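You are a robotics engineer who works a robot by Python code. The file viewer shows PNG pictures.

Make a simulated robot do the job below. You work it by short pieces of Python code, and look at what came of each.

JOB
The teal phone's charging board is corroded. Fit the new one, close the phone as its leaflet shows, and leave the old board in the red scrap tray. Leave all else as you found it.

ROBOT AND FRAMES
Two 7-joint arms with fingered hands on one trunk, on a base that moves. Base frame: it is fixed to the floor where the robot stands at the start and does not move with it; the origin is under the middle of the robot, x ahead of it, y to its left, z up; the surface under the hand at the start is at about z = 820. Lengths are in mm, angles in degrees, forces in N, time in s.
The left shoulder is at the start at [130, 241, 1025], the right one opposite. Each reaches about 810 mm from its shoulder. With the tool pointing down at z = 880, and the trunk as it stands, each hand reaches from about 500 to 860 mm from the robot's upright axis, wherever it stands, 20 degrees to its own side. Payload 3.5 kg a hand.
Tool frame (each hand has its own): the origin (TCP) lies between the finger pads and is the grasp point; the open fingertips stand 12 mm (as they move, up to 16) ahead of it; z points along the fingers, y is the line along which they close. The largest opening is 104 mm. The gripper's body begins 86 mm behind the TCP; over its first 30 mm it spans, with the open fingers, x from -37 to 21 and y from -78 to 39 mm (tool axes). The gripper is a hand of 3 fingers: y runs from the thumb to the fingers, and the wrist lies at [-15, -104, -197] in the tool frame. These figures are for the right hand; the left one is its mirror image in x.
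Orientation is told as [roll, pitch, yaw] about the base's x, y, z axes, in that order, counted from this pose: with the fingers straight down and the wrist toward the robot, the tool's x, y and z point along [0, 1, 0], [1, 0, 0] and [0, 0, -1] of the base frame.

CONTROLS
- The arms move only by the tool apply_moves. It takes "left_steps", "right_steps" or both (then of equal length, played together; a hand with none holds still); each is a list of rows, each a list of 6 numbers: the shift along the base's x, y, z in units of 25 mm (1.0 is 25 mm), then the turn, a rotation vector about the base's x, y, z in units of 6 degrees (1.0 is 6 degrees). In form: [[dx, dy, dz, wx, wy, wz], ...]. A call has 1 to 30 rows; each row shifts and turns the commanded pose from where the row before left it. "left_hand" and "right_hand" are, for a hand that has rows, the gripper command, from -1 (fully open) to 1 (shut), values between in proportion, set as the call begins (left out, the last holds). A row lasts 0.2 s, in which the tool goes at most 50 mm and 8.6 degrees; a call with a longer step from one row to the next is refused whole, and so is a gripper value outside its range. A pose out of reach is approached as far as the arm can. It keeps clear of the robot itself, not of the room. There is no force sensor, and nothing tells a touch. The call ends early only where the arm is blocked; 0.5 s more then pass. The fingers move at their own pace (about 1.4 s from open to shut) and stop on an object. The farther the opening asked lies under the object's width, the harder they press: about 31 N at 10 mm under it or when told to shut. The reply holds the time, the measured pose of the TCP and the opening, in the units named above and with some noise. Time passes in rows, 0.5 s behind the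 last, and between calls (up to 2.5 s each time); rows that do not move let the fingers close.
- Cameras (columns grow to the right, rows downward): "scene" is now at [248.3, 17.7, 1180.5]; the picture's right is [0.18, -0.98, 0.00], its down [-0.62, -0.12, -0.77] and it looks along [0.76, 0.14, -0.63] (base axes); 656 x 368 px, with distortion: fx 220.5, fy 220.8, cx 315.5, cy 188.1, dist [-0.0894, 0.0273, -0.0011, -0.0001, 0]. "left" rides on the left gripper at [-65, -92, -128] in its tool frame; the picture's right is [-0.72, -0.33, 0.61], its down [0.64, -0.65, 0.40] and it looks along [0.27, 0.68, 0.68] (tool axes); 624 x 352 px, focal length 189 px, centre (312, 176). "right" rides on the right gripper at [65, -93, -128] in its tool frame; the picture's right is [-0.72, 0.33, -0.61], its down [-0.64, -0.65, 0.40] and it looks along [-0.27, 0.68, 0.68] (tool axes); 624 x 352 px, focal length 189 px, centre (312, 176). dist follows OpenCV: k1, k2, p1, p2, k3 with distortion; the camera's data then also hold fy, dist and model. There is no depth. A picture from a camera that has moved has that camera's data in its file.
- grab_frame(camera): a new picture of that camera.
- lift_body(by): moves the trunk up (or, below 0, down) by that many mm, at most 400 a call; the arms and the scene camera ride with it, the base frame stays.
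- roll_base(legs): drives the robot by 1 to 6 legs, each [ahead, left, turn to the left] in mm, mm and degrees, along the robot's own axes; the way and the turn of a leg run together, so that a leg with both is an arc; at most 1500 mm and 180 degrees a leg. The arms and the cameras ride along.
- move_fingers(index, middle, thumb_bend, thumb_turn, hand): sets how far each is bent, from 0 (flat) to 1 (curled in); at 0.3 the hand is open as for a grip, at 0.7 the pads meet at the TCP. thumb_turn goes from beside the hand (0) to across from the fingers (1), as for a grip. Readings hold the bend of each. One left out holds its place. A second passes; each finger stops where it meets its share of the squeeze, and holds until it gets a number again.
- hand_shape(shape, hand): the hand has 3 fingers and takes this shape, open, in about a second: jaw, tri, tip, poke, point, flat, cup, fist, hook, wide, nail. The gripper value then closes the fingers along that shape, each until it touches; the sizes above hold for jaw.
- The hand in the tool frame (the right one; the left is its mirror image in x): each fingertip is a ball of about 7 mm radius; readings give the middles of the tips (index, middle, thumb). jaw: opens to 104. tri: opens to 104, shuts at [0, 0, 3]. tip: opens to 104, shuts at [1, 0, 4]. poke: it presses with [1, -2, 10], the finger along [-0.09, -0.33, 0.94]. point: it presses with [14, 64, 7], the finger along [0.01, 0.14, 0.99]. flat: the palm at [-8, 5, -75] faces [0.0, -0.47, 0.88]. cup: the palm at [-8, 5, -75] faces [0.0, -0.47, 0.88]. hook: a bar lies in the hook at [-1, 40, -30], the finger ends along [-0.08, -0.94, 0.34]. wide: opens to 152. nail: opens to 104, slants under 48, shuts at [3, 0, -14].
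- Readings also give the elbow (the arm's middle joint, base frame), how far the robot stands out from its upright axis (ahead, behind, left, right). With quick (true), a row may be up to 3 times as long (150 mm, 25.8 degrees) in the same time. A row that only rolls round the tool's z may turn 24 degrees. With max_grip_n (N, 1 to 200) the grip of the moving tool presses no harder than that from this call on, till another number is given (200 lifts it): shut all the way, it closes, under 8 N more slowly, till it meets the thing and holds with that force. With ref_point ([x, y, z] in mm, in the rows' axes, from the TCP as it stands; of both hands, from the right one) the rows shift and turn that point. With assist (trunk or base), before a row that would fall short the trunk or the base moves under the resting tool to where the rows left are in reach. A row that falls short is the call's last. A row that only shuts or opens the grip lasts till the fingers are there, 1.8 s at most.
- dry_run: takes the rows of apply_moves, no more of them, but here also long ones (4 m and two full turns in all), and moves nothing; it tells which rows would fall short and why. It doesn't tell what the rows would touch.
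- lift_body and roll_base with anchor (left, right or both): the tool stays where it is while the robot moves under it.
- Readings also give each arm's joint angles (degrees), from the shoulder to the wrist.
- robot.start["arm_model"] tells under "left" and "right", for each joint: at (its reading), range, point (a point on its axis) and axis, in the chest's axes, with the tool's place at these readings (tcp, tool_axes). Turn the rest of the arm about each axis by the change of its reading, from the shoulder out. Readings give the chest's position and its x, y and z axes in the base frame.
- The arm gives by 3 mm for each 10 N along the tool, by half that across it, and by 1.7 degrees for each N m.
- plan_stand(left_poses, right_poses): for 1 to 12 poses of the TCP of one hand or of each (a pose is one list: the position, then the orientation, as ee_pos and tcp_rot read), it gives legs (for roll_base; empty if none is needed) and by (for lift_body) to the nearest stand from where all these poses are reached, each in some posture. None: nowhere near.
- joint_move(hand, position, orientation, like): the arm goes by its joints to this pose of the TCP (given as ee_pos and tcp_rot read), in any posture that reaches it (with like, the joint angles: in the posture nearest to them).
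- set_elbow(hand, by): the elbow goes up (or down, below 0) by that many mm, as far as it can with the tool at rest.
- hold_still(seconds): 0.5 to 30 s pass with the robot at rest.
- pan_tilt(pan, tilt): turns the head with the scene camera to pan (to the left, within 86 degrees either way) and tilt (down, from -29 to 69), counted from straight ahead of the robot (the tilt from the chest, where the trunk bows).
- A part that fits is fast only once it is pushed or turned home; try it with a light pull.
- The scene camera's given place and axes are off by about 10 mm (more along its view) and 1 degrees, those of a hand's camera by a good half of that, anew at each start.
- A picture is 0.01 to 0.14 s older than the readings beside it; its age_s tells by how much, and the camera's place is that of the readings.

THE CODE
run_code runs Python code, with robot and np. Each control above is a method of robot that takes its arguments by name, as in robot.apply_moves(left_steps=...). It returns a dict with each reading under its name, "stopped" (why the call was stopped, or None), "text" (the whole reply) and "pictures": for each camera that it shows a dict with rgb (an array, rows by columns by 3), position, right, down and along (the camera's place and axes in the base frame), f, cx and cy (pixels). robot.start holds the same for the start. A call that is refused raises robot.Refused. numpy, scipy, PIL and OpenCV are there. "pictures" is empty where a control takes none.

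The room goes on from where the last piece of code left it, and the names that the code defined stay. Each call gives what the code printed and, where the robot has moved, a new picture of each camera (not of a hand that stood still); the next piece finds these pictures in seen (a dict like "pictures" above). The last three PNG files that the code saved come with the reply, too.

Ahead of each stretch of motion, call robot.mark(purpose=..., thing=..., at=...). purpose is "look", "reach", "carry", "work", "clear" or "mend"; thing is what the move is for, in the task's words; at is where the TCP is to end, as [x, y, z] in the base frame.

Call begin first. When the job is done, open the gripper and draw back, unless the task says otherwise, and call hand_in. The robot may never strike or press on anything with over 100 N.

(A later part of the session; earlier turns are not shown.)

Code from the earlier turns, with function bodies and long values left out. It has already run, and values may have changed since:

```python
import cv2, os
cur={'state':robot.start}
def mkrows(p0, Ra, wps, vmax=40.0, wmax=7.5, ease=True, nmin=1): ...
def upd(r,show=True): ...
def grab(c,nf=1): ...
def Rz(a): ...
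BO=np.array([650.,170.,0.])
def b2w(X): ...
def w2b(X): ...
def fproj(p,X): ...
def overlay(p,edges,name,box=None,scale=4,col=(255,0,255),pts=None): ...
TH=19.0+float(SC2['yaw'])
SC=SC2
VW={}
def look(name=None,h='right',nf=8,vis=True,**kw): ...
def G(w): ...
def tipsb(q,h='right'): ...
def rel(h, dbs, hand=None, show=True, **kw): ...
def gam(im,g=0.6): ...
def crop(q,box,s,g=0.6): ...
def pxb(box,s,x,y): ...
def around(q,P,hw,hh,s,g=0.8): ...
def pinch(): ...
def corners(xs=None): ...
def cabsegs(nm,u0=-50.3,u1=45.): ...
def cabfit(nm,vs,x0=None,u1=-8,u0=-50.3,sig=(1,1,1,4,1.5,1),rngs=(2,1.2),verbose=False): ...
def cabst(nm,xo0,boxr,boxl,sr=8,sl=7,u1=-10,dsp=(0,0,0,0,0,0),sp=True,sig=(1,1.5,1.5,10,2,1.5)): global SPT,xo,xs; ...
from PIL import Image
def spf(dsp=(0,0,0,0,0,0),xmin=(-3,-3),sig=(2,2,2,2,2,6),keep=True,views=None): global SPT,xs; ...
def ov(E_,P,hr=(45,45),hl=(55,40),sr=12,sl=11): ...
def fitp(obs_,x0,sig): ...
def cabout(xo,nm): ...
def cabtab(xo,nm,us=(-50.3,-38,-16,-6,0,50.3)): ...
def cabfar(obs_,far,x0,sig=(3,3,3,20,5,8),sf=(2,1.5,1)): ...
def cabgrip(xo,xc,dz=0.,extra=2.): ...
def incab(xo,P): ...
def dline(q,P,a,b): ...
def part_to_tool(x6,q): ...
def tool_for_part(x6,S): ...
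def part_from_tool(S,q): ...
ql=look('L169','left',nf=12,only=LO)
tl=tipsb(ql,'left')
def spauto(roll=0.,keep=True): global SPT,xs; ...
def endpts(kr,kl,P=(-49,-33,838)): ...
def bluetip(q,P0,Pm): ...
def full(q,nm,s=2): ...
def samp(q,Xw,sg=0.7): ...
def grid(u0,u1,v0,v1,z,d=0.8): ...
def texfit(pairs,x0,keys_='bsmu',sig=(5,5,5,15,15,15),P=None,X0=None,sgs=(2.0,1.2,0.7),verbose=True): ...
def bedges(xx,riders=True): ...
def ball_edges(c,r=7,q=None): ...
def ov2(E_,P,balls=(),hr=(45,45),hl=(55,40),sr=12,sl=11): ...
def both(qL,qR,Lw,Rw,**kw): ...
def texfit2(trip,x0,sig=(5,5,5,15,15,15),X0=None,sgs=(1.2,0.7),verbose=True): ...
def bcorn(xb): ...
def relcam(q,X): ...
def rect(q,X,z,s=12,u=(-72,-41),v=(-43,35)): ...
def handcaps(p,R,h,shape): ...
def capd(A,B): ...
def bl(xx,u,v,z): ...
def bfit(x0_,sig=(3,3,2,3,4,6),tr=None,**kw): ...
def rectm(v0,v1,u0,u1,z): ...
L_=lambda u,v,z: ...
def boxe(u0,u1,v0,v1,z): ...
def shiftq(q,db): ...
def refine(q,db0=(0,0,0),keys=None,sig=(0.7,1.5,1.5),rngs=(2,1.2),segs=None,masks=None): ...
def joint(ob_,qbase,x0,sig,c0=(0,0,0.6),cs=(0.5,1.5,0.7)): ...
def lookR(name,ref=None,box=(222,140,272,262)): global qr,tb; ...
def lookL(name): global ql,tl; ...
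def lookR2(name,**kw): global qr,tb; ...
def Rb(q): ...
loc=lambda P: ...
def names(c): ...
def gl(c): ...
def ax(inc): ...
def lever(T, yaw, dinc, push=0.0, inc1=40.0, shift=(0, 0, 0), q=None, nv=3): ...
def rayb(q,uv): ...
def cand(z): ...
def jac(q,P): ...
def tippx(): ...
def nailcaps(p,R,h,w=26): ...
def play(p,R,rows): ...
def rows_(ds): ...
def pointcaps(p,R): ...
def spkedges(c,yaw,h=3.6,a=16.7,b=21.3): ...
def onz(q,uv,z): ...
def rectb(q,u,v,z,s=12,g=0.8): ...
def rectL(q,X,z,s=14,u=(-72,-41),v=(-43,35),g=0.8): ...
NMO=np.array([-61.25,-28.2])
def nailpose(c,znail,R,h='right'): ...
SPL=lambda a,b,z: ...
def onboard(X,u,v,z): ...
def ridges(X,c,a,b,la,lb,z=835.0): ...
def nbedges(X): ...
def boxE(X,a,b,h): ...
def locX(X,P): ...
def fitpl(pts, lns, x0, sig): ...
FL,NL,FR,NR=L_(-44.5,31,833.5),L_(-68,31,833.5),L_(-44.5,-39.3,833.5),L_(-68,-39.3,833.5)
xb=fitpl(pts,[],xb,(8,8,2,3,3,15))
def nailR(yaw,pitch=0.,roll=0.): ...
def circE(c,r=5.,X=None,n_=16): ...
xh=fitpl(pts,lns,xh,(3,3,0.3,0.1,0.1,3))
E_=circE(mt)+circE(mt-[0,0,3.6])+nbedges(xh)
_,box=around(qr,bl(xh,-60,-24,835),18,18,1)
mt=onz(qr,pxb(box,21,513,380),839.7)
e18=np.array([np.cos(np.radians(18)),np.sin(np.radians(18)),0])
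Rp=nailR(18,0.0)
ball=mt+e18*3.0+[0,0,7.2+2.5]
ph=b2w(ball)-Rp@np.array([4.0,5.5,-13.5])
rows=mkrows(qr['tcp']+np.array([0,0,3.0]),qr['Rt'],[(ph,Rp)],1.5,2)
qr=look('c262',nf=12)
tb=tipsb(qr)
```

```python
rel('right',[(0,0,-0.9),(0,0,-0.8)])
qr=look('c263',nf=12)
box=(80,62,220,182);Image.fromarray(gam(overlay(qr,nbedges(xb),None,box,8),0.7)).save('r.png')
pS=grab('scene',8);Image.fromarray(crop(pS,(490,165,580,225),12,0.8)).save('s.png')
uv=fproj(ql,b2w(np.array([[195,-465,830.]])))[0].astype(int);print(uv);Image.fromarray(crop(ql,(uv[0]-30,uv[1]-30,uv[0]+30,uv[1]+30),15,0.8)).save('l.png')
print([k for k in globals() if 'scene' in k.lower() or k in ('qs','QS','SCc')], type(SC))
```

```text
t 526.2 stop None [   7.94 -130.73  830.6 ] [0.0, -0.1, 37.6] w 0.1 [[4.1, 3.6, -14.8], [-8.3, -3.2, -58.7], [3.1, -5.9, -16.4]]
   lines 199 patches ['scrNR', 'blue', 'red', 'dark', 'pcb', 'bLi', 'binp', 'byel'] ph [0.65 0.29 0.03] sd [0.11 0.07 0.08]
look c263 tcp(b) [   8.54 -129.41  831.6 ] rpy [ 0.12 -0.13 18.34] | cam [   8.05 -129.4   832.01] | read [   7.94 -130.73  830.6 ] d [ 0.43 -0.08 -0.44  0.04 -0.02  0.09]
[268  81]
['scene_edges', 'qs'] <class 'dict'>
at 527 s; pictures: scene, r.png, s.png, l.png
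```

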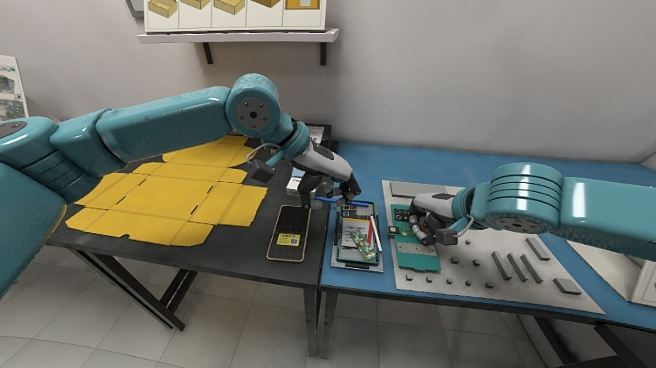

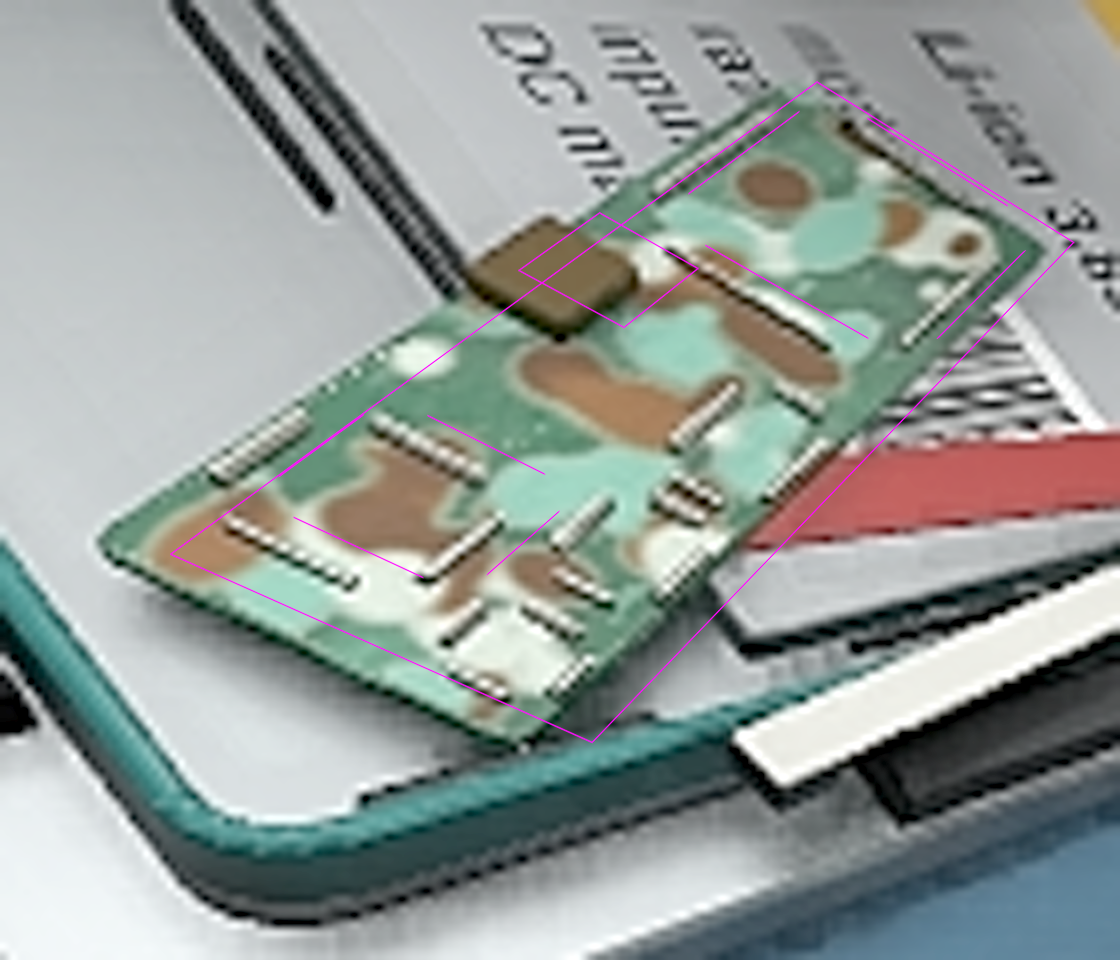

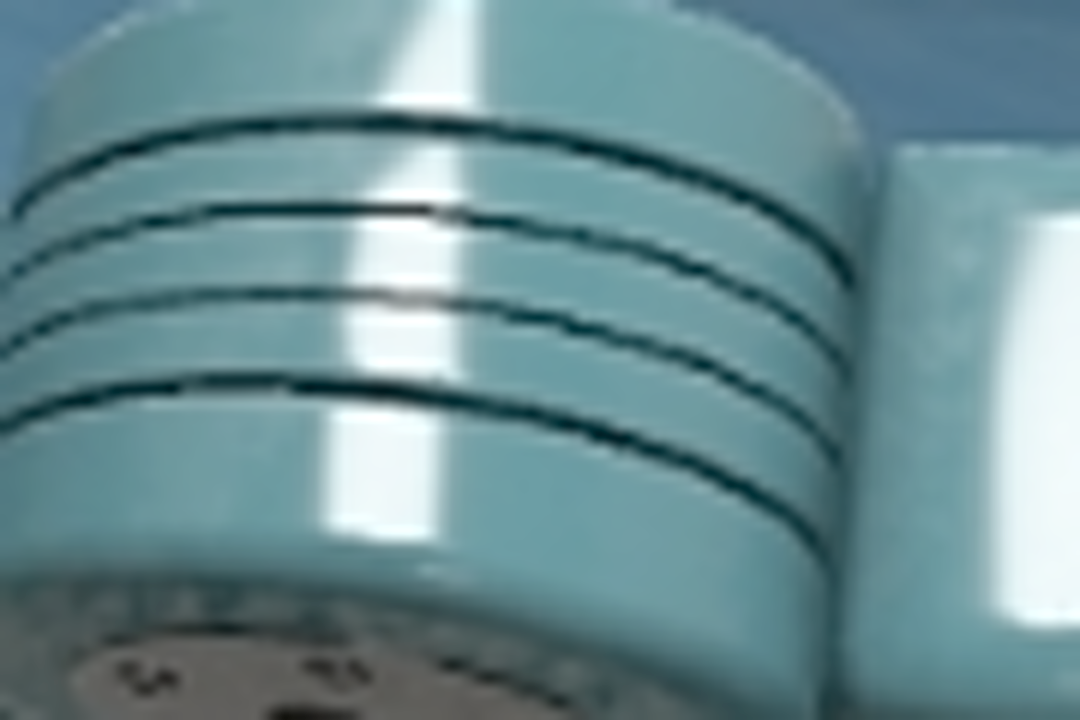

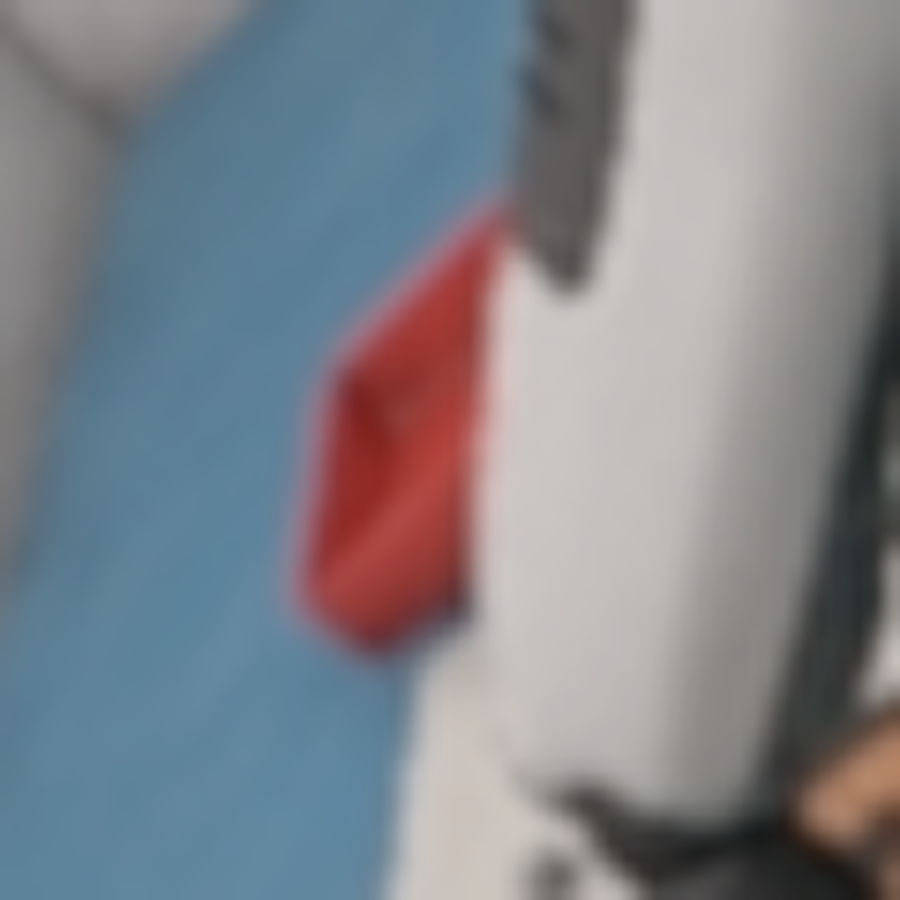

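```python
br=(80,62,220,182)
pts=[(qr,pxb(br,8,795,80),NL),(qr,pxb(br,8,1047,243),FL),(qr,pxb(br,8,520,745),FR),(qr,pxb(br,8,95,548),NR)]
xb=fitpl(pts,[],xb,(8,8,0.4,1.5,1.5,15))
US=[onz(qr,pxb(br,8,*p_),841.3) for p_ in [(548,215),(640,262),(563,320),(468,272)]];print(np.round(US,1),np.mean(US,0),[locX(xb,p_).tolist() for p_ in US])
UC=np.mean(US,0);yawU=xb[5]+90
Ru=nailR(yawU,-3.0)
ctr=UC+Rz(xb[5])@np.array([-0.5,0,0])
pt=b2w(ctr+[0,0,4.3+5.5])-Ru@np.array([2.5,-0.3,-14.6]);print(w2b(pt),yawU)
print(capd(nailcaps(pt,Ru,'right',15),nailcaps(ql['tcp'],ql['Rt'],'left',26)))
p0=qr['tcp']-np.array([0,0,3.0])
robot.mark(purpose='reach',thing='old charging board',at=[float(x) for x in pt])
rel('right',[(0,0,3.5),(0,0,5)],show=False)
rows=mkrows(p0+np.array([0,0,8.5]),qr['Rt'],[(p0+np.array([0,0,30.]),qr['Rt']),(pt+Rz(TH)@np.array([5,-15,20.]),Ru),(pt,Ru)],18,6)
print(robot.dry_run(right_steps=rows)['text'][:30]);r=upd(robot.apply_moves(right_steps=rows,right_hand=G(13),max_grip_n=6),False)
qr=look('c264',nf=12);lookL('L264');tb=tipsb(qr);print(tb.round(1),locX(xb,tb[0]),locX(xb,tb[2]))
ov2(nbedges(xb),UC,balls=[tb[0],tb[2]],hr=(40,40),hl=(35,28),sr=13,sl=16)
```

```text
fit [-31.46 -11.96 838.22  -0.45  -2.89 -60.14] res [-0.3 -0.1  0.5  0.1  0.2 -0.  -0.3 -0. ]
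[[-33.8  -1.1 841.3]
 [-30.1  -5.8 841.3]
 [-37.6 -10.2 841.3]
 [-41.   -5.5 841.3]] [-35.61  -5.64 841.3 ] [[-67.52, -0.74, 837.14], [-61.6, 0.03, 836.85], [-61.5, -8.6, 836.77], [-67.31, -9.2, 837.06]]
[-33.7   -6.84 836.54] 29.859699262498978
(np.float64(-1.4), 7, 1)
every row is in reach
right fi
   lines 86 patches ['lab', 'lab2', 'scrNL', 'tph_fr', 'tph_fl', 'tph_nr'] ph [0.05 0.35 0.  ] sd [0.1  0.13 0.11]
look c264 tcp(b) [-32.63  -8.85 836.64] rpy [ 0.01 -2.56 29.71] | cam [-32.02  -8.5  837.01] | read [-31.74  -9.89 837.  ] d [-0.35 -0.46 -0.26  0.    0.06 -0.04]
   lines 87 patches ['lab', 'scrNL', 'scrNR', 'tph_nr', 'blue', 'red', 'bLi', 'byel'] ph [0.35 0.15 0.05] sd [0.22 0.21 0.31]
look L264 tcp(b) [ -5.35  59.1  903.41] rpy [ -0.07  -0.06 -69.73] | cam [ -3.69  59.65 902.42] | read [ -6.76  60.41 902.3 ] d [-1.41 -1.16  0.98 -0.03  0.01  0.08]
[[-22.5   0.1 849.9]
 [-33.8 -20.  883. ]
 [-47.3 -13.3 851.1]] [-62.54   9.52 845.63] [-63.16 -18.67 846.58]
r.png (261, 177, 341, 257) 13
l.png (329, 140, 399, 196) 16
at 530 s; pictures: scene, right, r.png, l.png
```

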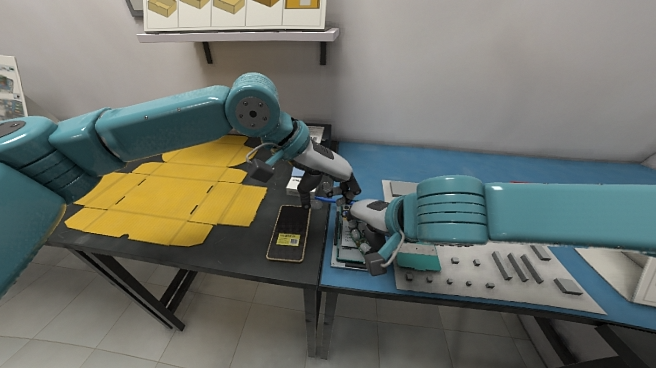

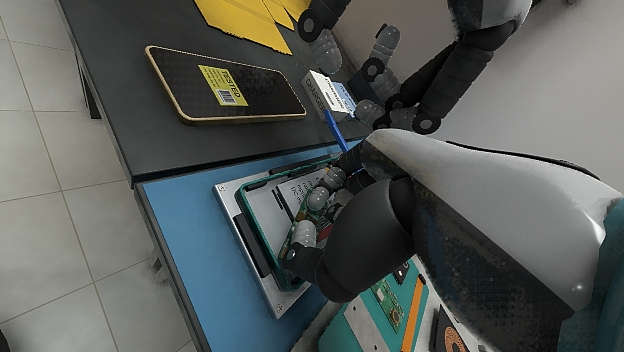

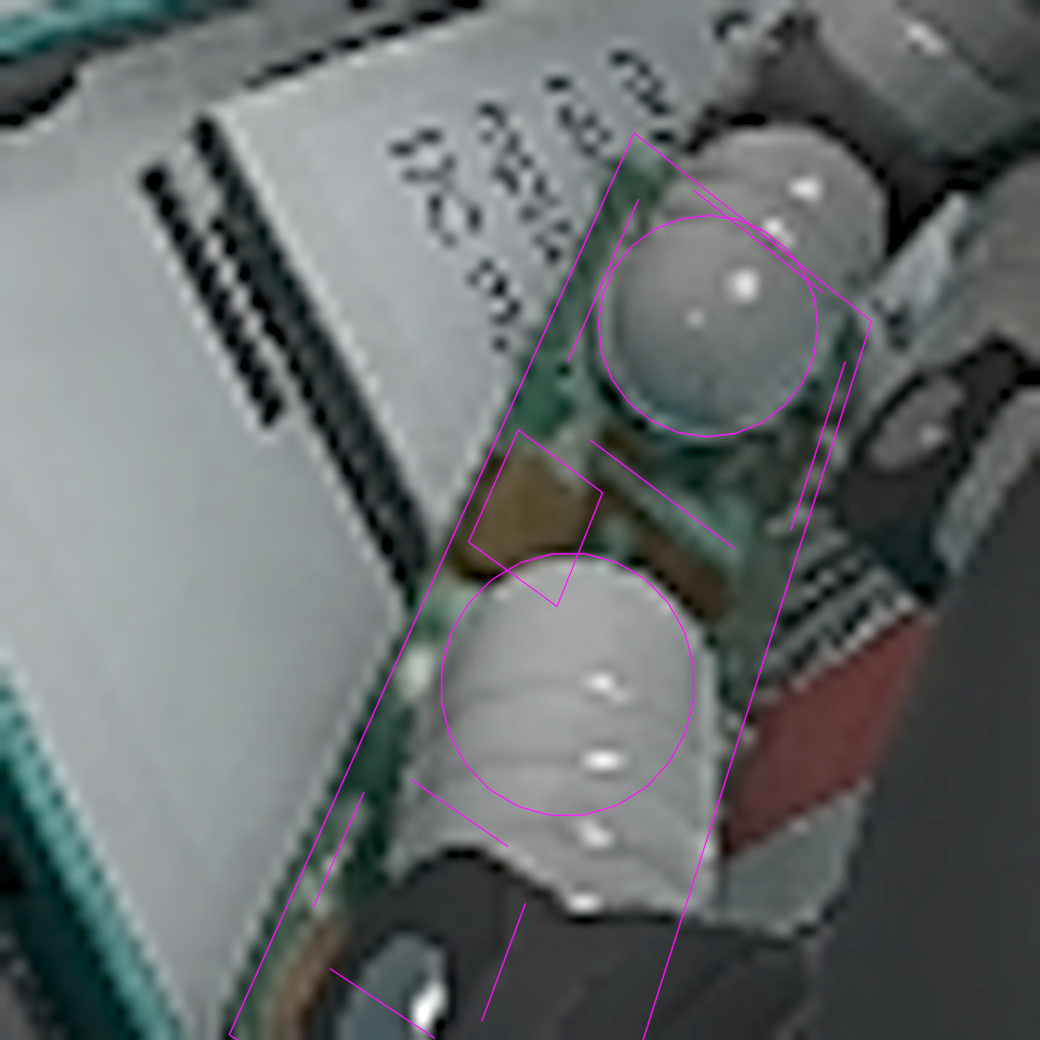

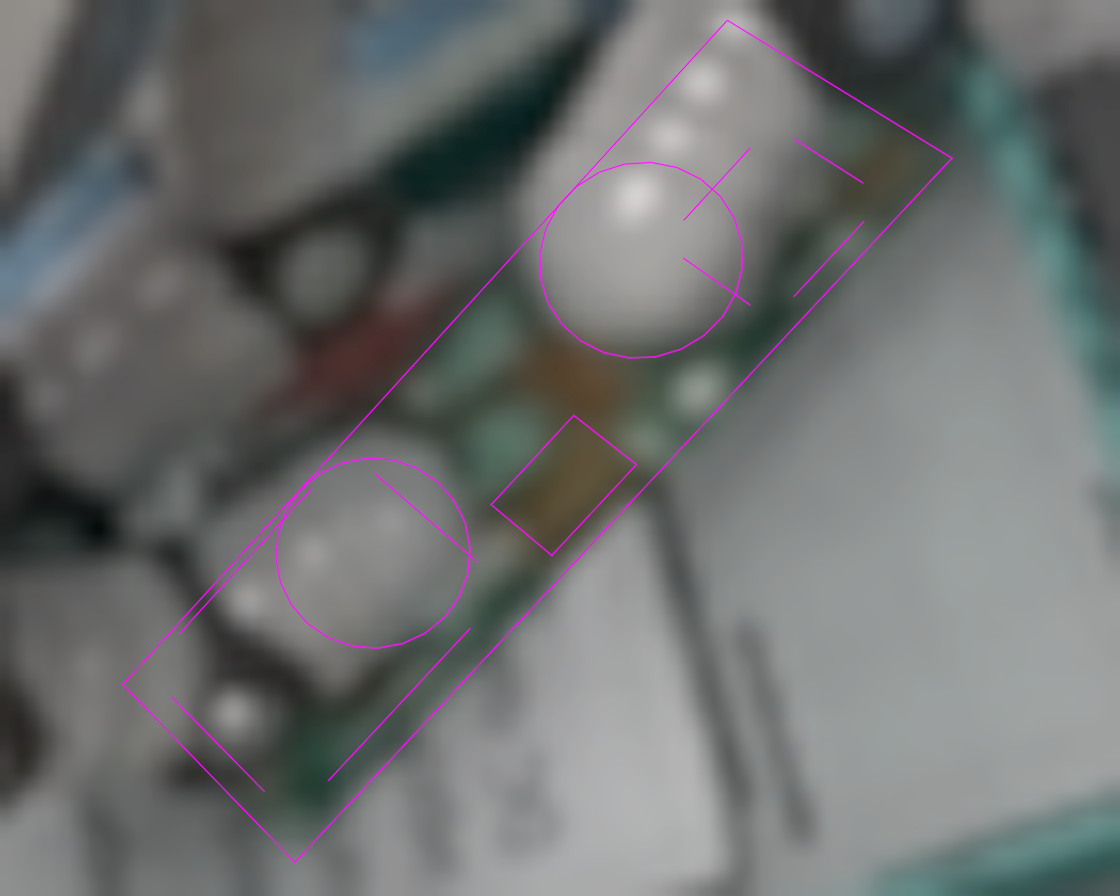

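```python
import inspect
qr=look('c265');tb=tipsb(qr);lookL('L265')
ps=grab('scene',6)
Image.fromarray(gam(cv2.resize(np.clip(ps['rgb'],0,255).astype(np.uint8),None,fx=2.5,fy=2.5,interpolation=cv2.INTER_CUBIC),0.8)).save('s.png')
Image.fromarray(crop(qr,(0,0,624,352),2.5,0.75)).save('r.png')
Image.fromarray(crop(ql,(0,0,624,352),2.5,0.75)).save('l.png')
print(tb,tl)
s=cur['state'];print({k:s[k] for k in s if 'chest' in k or 'elbow' in k or 'pan' in k or 'tilt' in k})
print(BO,TH)
```

```text
lines 86 patches ['lab', 'lab2', 'scrNL', 'tph_fr', 'tph_fl', 'tph_nr'] ph [0.05 0.35 0.  ] sd [0.1  0.13 0.11]
look c265 tcp(b) [-32.63  -8.85 836.65] rpy [ 0.01 -2.56 29.71] | cam [-32.02  -8.5  837.01] | read [-31.74  -9.89 837.  ] d [-0.36 -0.45 -0.26  0.    0.06 -0.04]
   lines 87 patches ['lab', 'scrNL', 'scrNR', 'tph_nr', 'blue', 'red', 'bLi', 'byel'] ph [0.35 0.15 0.05] sd [0.22 0.21 0.31]
look L265 tcp(b) [ -5.36  59.1  903.42] rpy [ -0.07  -0.06 -69.73] | cam [ -3.69  59.65 902.42] | read [ -6.76  60.41 902.3 ] d [-1.42 -1.15  1.   -0.03  0.01  0.08]
[[-22.53   0.13 849.95]
 [-33.83 -20.02 883.  ]
 [-47.31 -13.32 851.09]] [[ -1.04  39.39 917.65]
 [  2.44  65.87 949.31]
 [-13.8   77.11 919.2 ]]
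{'left_elbow': [382.0, 518.1, 1056.1], 'right_elbow': [612.3, -218.0, 1060.8], 'chest position': [227.7, 61.4, 1030.0], 'chest axes': [[0.9093, 0.2777, -0.3099], [-0.2921, 0.9564, 0.0], [0.2963, 0.0905, 0.9508]], 'head pan, tilt': [10.5, 39.3]}
[650. 170.   0.] 19.251103214768776
at 530 s; pictures: s.png, r.png, l.png
```

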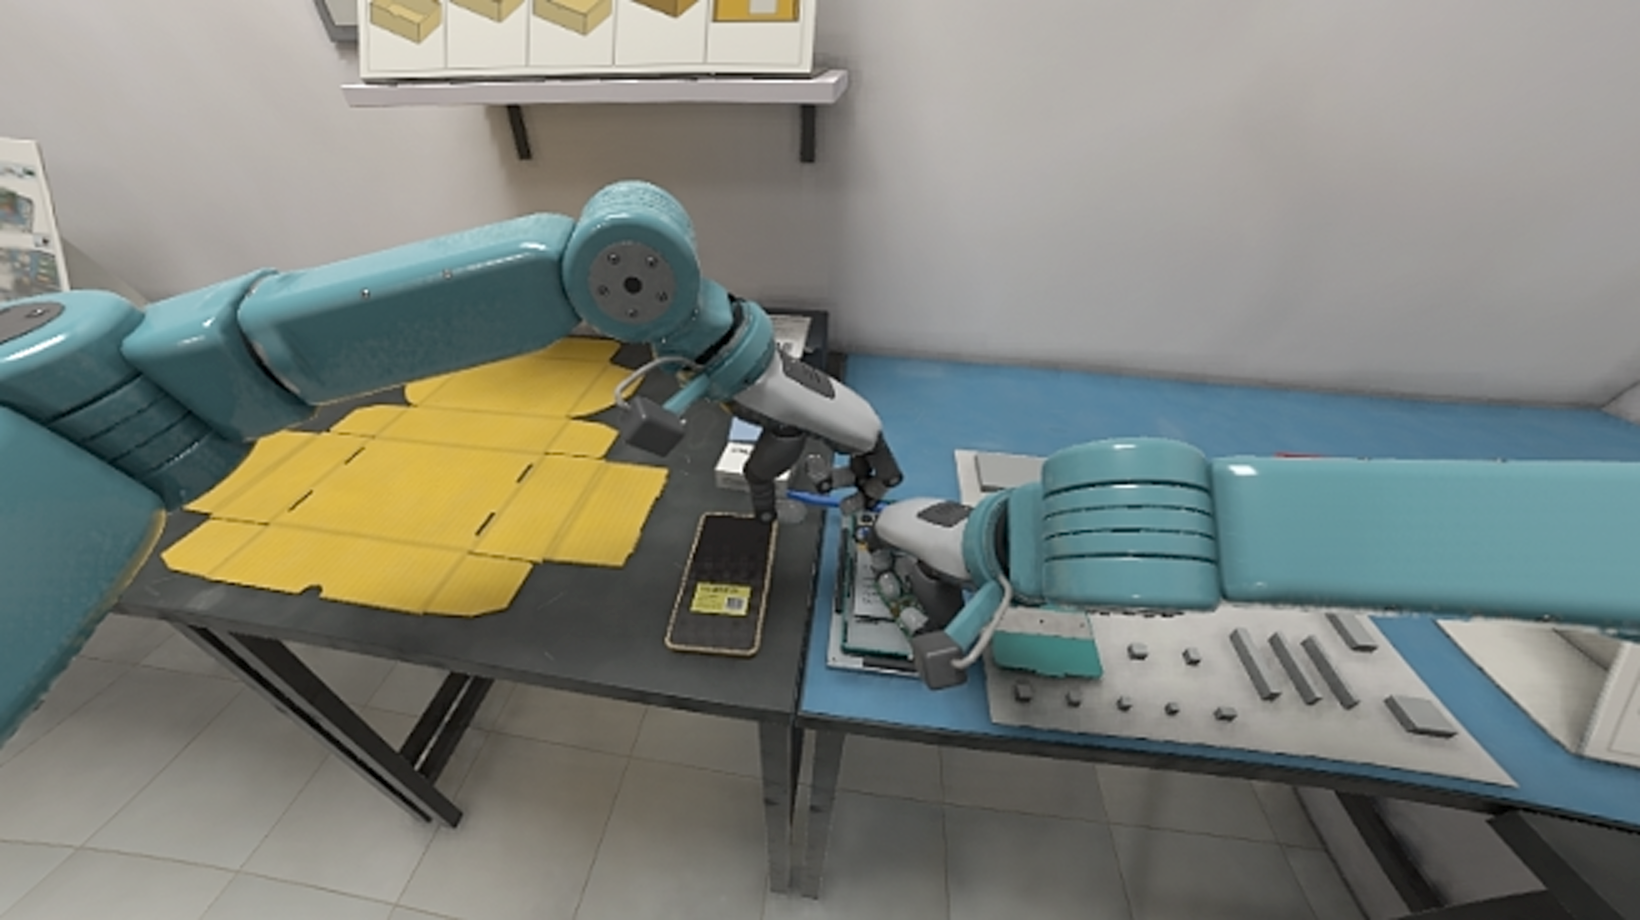

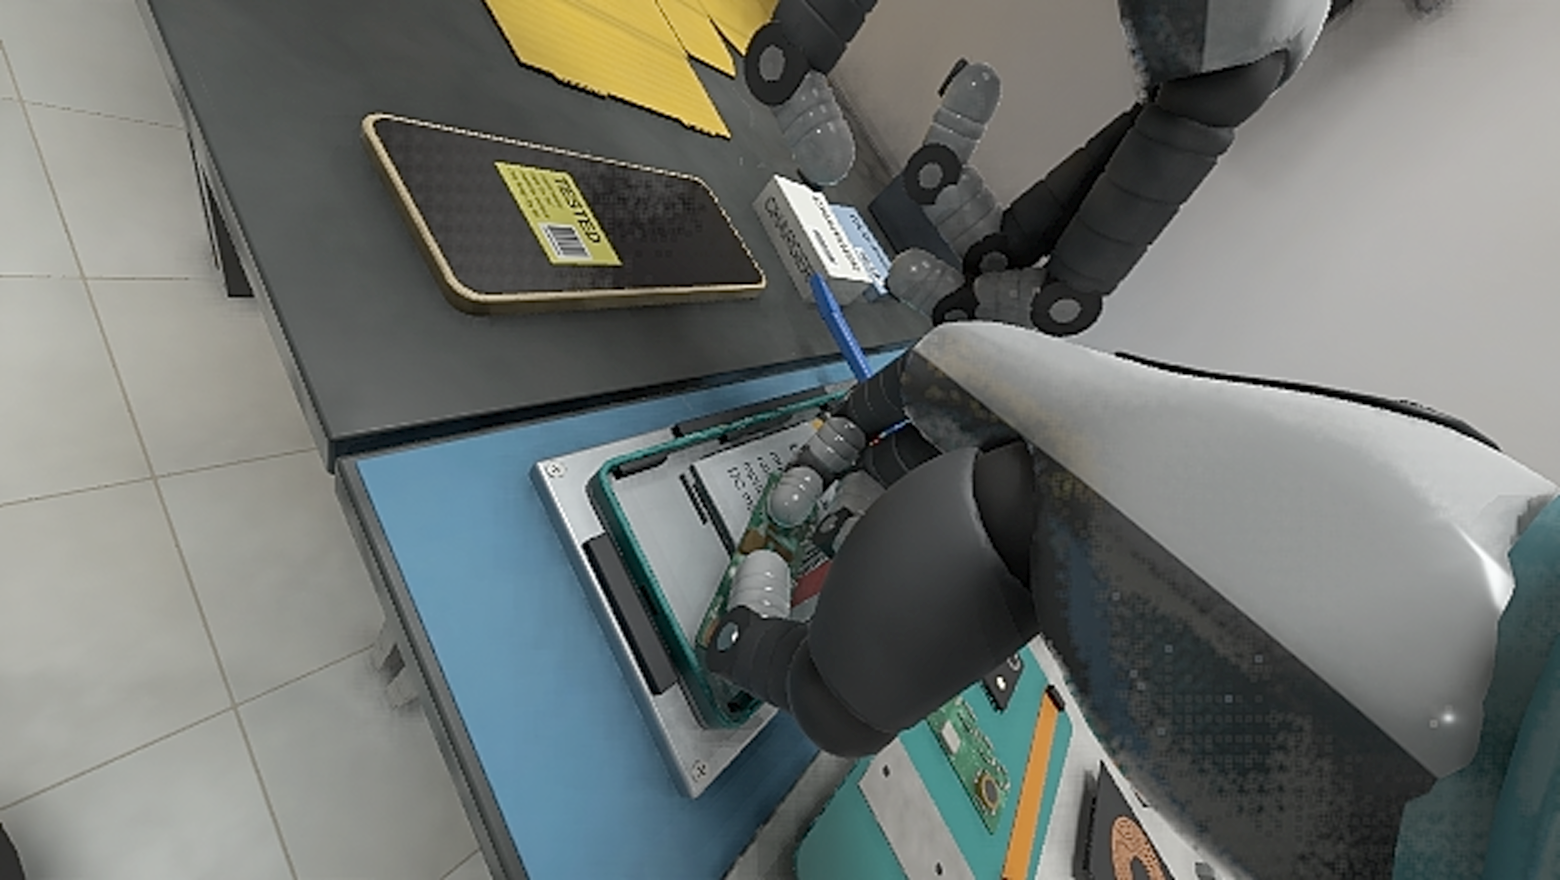

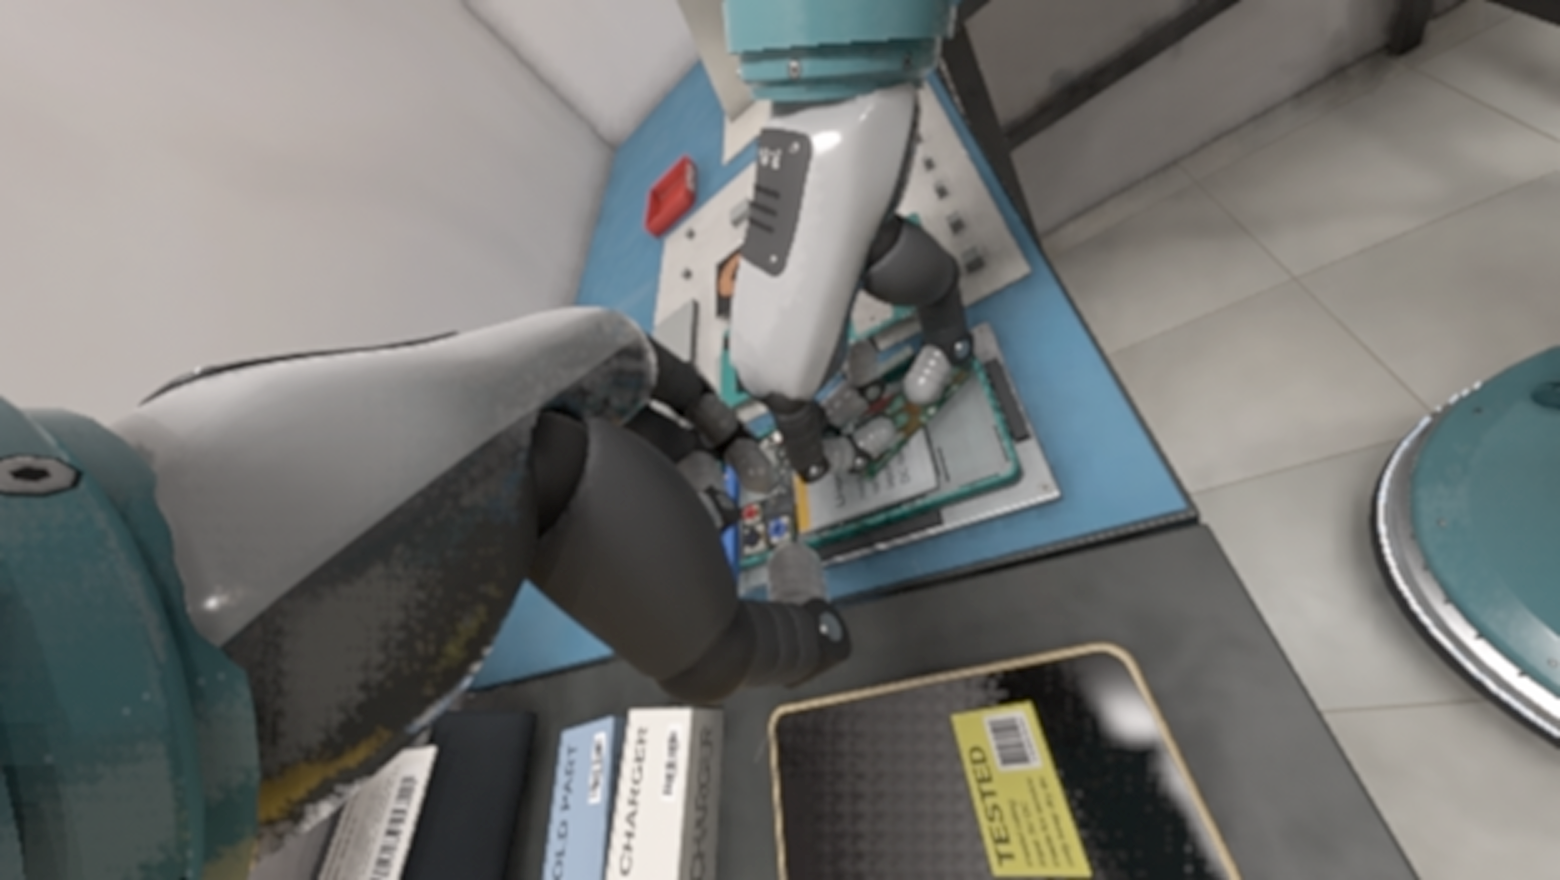

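```python
print(xb,UC)
ov2(bedges(xb,False),UC,balls=[tb[0],tb[2]],hr=(50,45),hl=(45,35),sr=12,sl=12)
Image.fromarray(crop(ql,(240,45,300,105),16,0.8)).save('t.png')
print(locX(xb,tb[0]),locX(xb,tb[2]))
print([k for k in VW.keys()][:60])
```

```text
[-31.46 -11.96 838.22  -0.45  -2.89 -60.14] [-35.61  -5.64 841.3 ]
r.png (251, 172, 351, 262) 12
l.png (319, 133, 409, 203) 12
[-62.54   9.52 845.63] [-63.16 -18.67 846.58]
['R6b', 'c1', 'c1b', 'c2', 'c2b', 'c3', 'c3b', 'c4', 'c5', 'c6', 'c7', 'c8', 'c9', 'c10', 'c11', 'l1', 'c12', 'l2', 'l3', 'c13', 'c14', 'c15', 'c16', 'l4', 'c17', 'l5', 'c18', 'c19', 'c20', 'l6', 'c21', 'l7', 'c22', 'l8', 'c23', 'l9', 'c24', 'l10', 'c25', 'c26', 'c27', 'c28', 'c29', 'c30', 'c31', 'c32', 'c33', 'c34', 'c35', 'c36', 'c37', 'l11', 'c40', 'l12', 'c41', 'l13', 'c42', 'l14', 'c43', 'l15']
at 530 s; pictures: r.png, l.png, t.png
```

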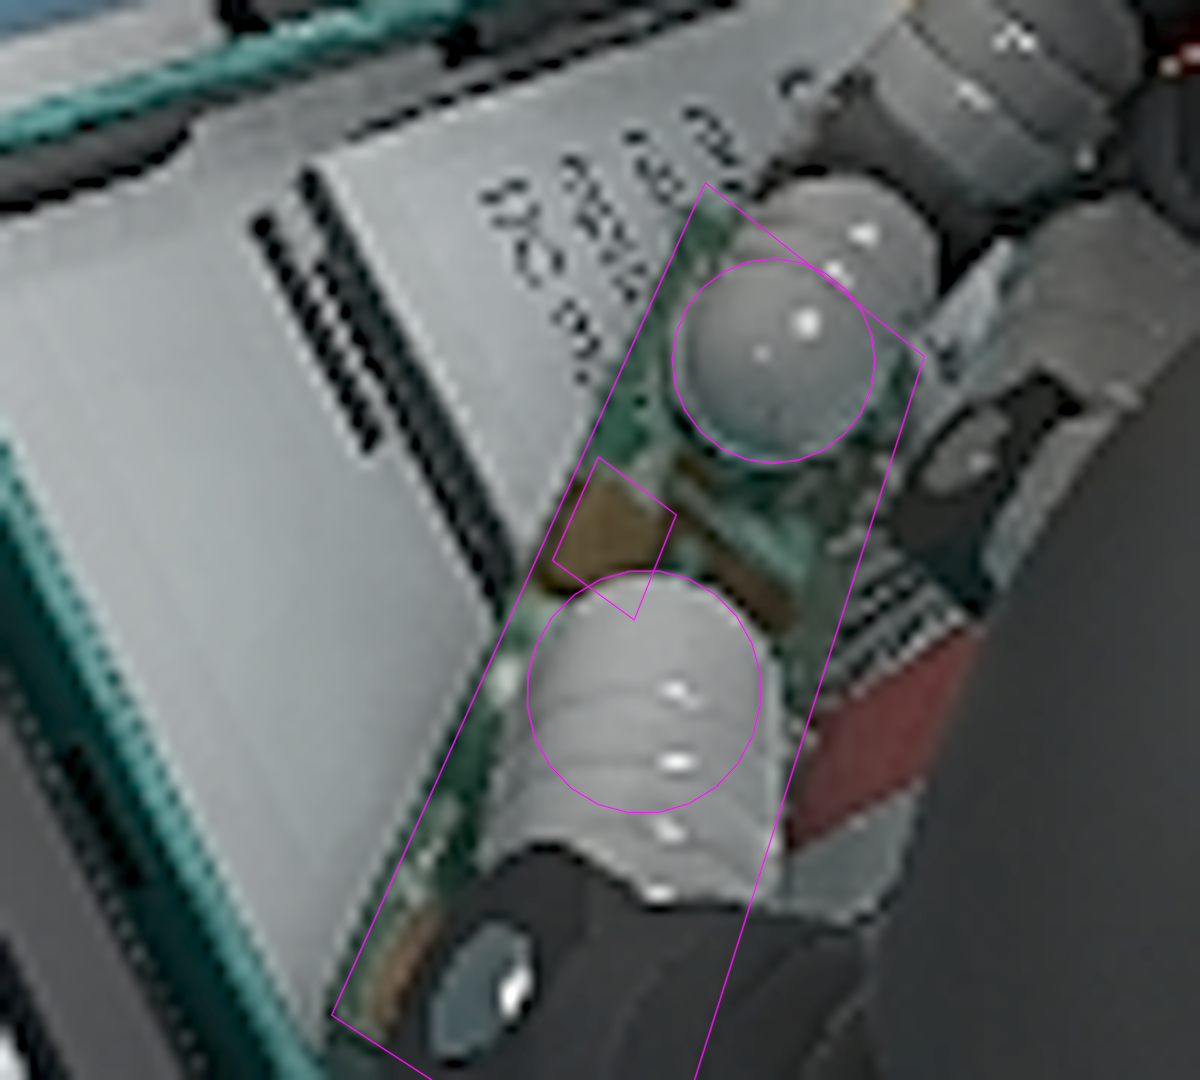

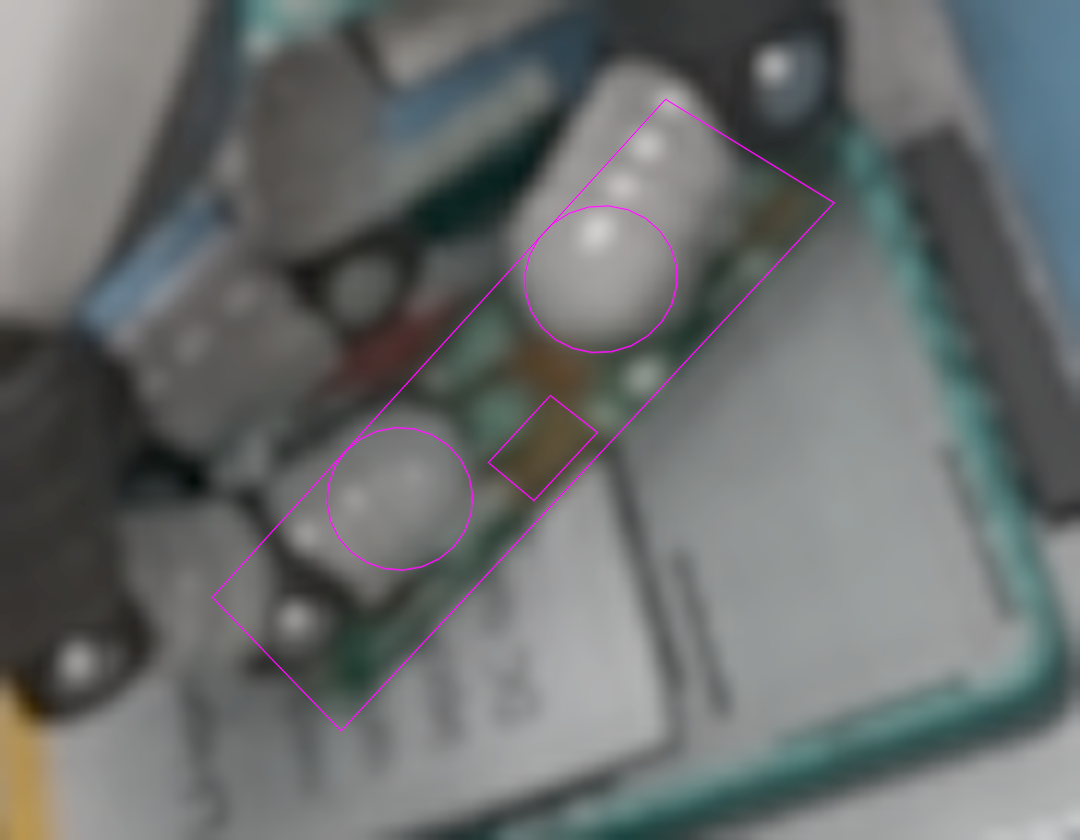

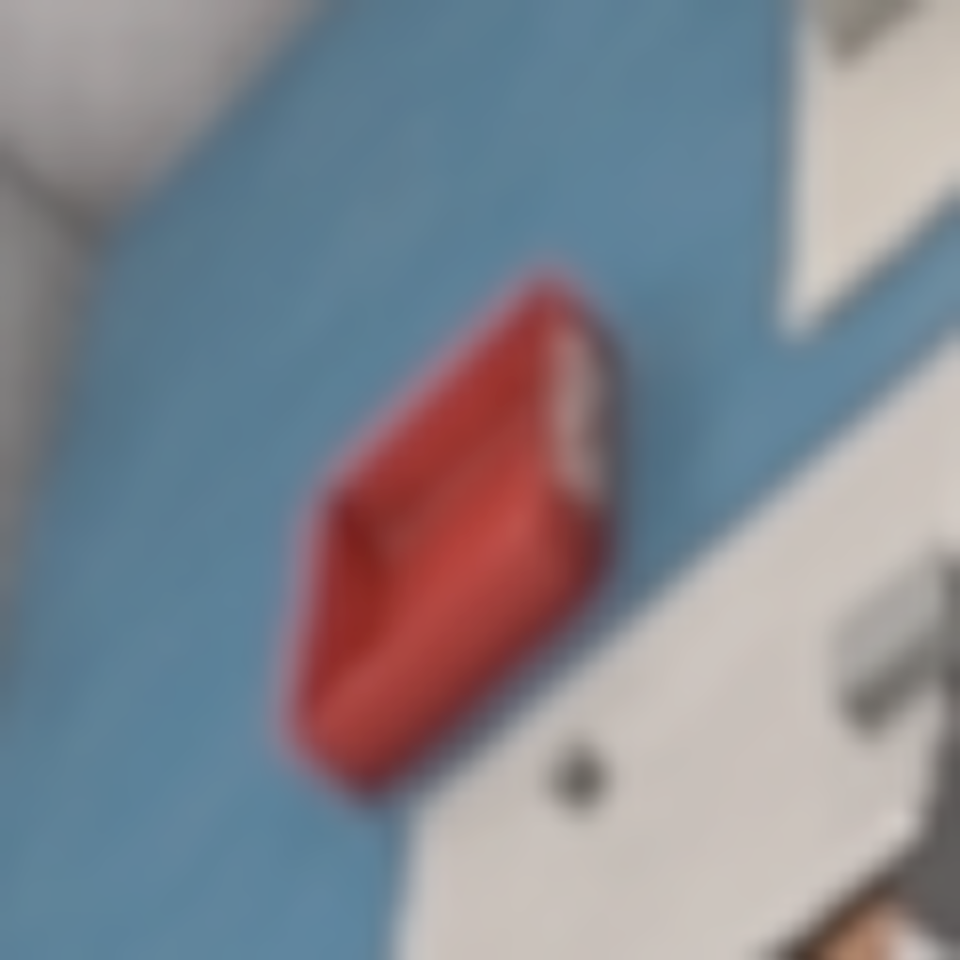

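```python
box=(240,45,300,105)
for z in (838,843,848):
    print(z,[onz(ql,pxb(box,16,*p),z).round(0) for p in [(548,272),(325,500),(285,740),(545,490)]])
print('bottom',[onz(ql,pxb(box,16,*p),822).round(0) for p in [(625,360),(605,570),(370,800)]])
p0=robot.start['pictures']['scene']
Image.fromarray(cv2.resize(np.asarray(p0['rgb']),None,fx=2.5,fy=2.5,interpolation=cv2.INTER_CUBIC)).save('s0.png')
print(p0.keys())
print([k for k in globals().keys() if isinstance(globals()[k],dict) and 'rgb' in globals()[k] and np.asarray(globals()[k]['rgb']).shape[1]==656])
```

```text
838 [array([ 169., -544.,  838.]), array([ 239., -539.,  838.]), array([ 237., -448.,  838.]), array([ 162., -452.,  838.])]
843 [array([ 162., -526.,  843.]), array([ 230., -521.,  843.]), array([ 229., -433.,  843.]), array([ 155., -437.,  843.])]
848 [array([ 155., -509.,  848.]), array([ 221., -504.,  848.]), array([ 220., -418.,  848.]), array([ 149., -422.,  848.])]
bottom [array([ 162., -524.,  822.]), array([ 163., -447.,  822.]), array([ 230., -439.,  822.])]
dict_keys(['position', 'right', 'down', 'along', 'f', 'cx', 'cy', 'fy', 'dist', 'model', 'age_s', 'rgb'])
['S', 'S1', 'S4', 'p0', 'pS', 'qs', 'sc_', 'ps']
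at 530 s; pictures: s0.png
```

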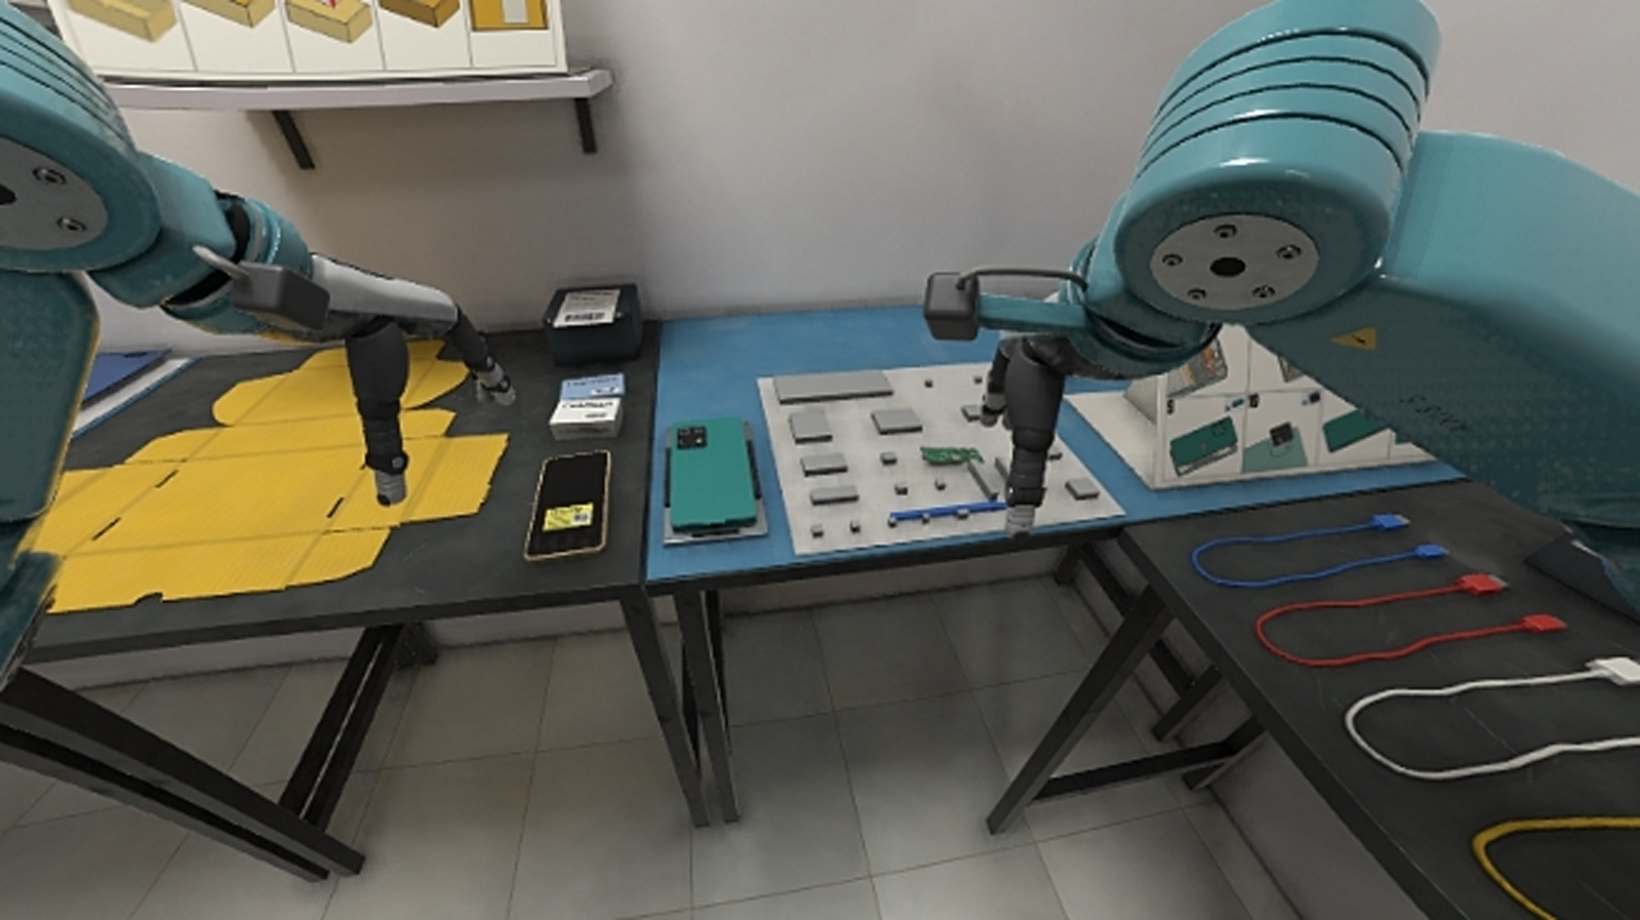

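```python
ims=[]
for k in ['S','S1','S4','pS','qs','sc_']:
    p=globals()[k];print(k,np.round(p['position']),np.round(p['along'],2))
    ims.append(np.clip(np.asarray(p['rgb']),0,255).astype(np.uint8))
Image.fromarray(np.vstack([np.hstack(ims[i:i+2]) for i in (0,2,4)])).resize((1312*3//2,1104*3//2),Image.BICUBIC).save('a.png')
print(onz(ql,pxb(box,16,790,340),823))
```

```text
S [ 248.   18. 1180.] [ 0.76  0.14 -0.63]
S1 [ 248.   18. 1180.] [ 0.76  0.14 -0.63]
S4 [ 351.  117. 1184.] [ 0.69  0.36 -0.63]
pS [ 353.  118. 1180.] [ 0.69  0.36 -0.63]
qs [ 351.  117. 1185.] [ 0.69  0.36 -0.63]
sc_ [ 353.  118. 1181.] [ 0.69  0.36 -0.63]
[ 113.26 -467.75  823.  ]
at 530 s; pictures: a.png
```

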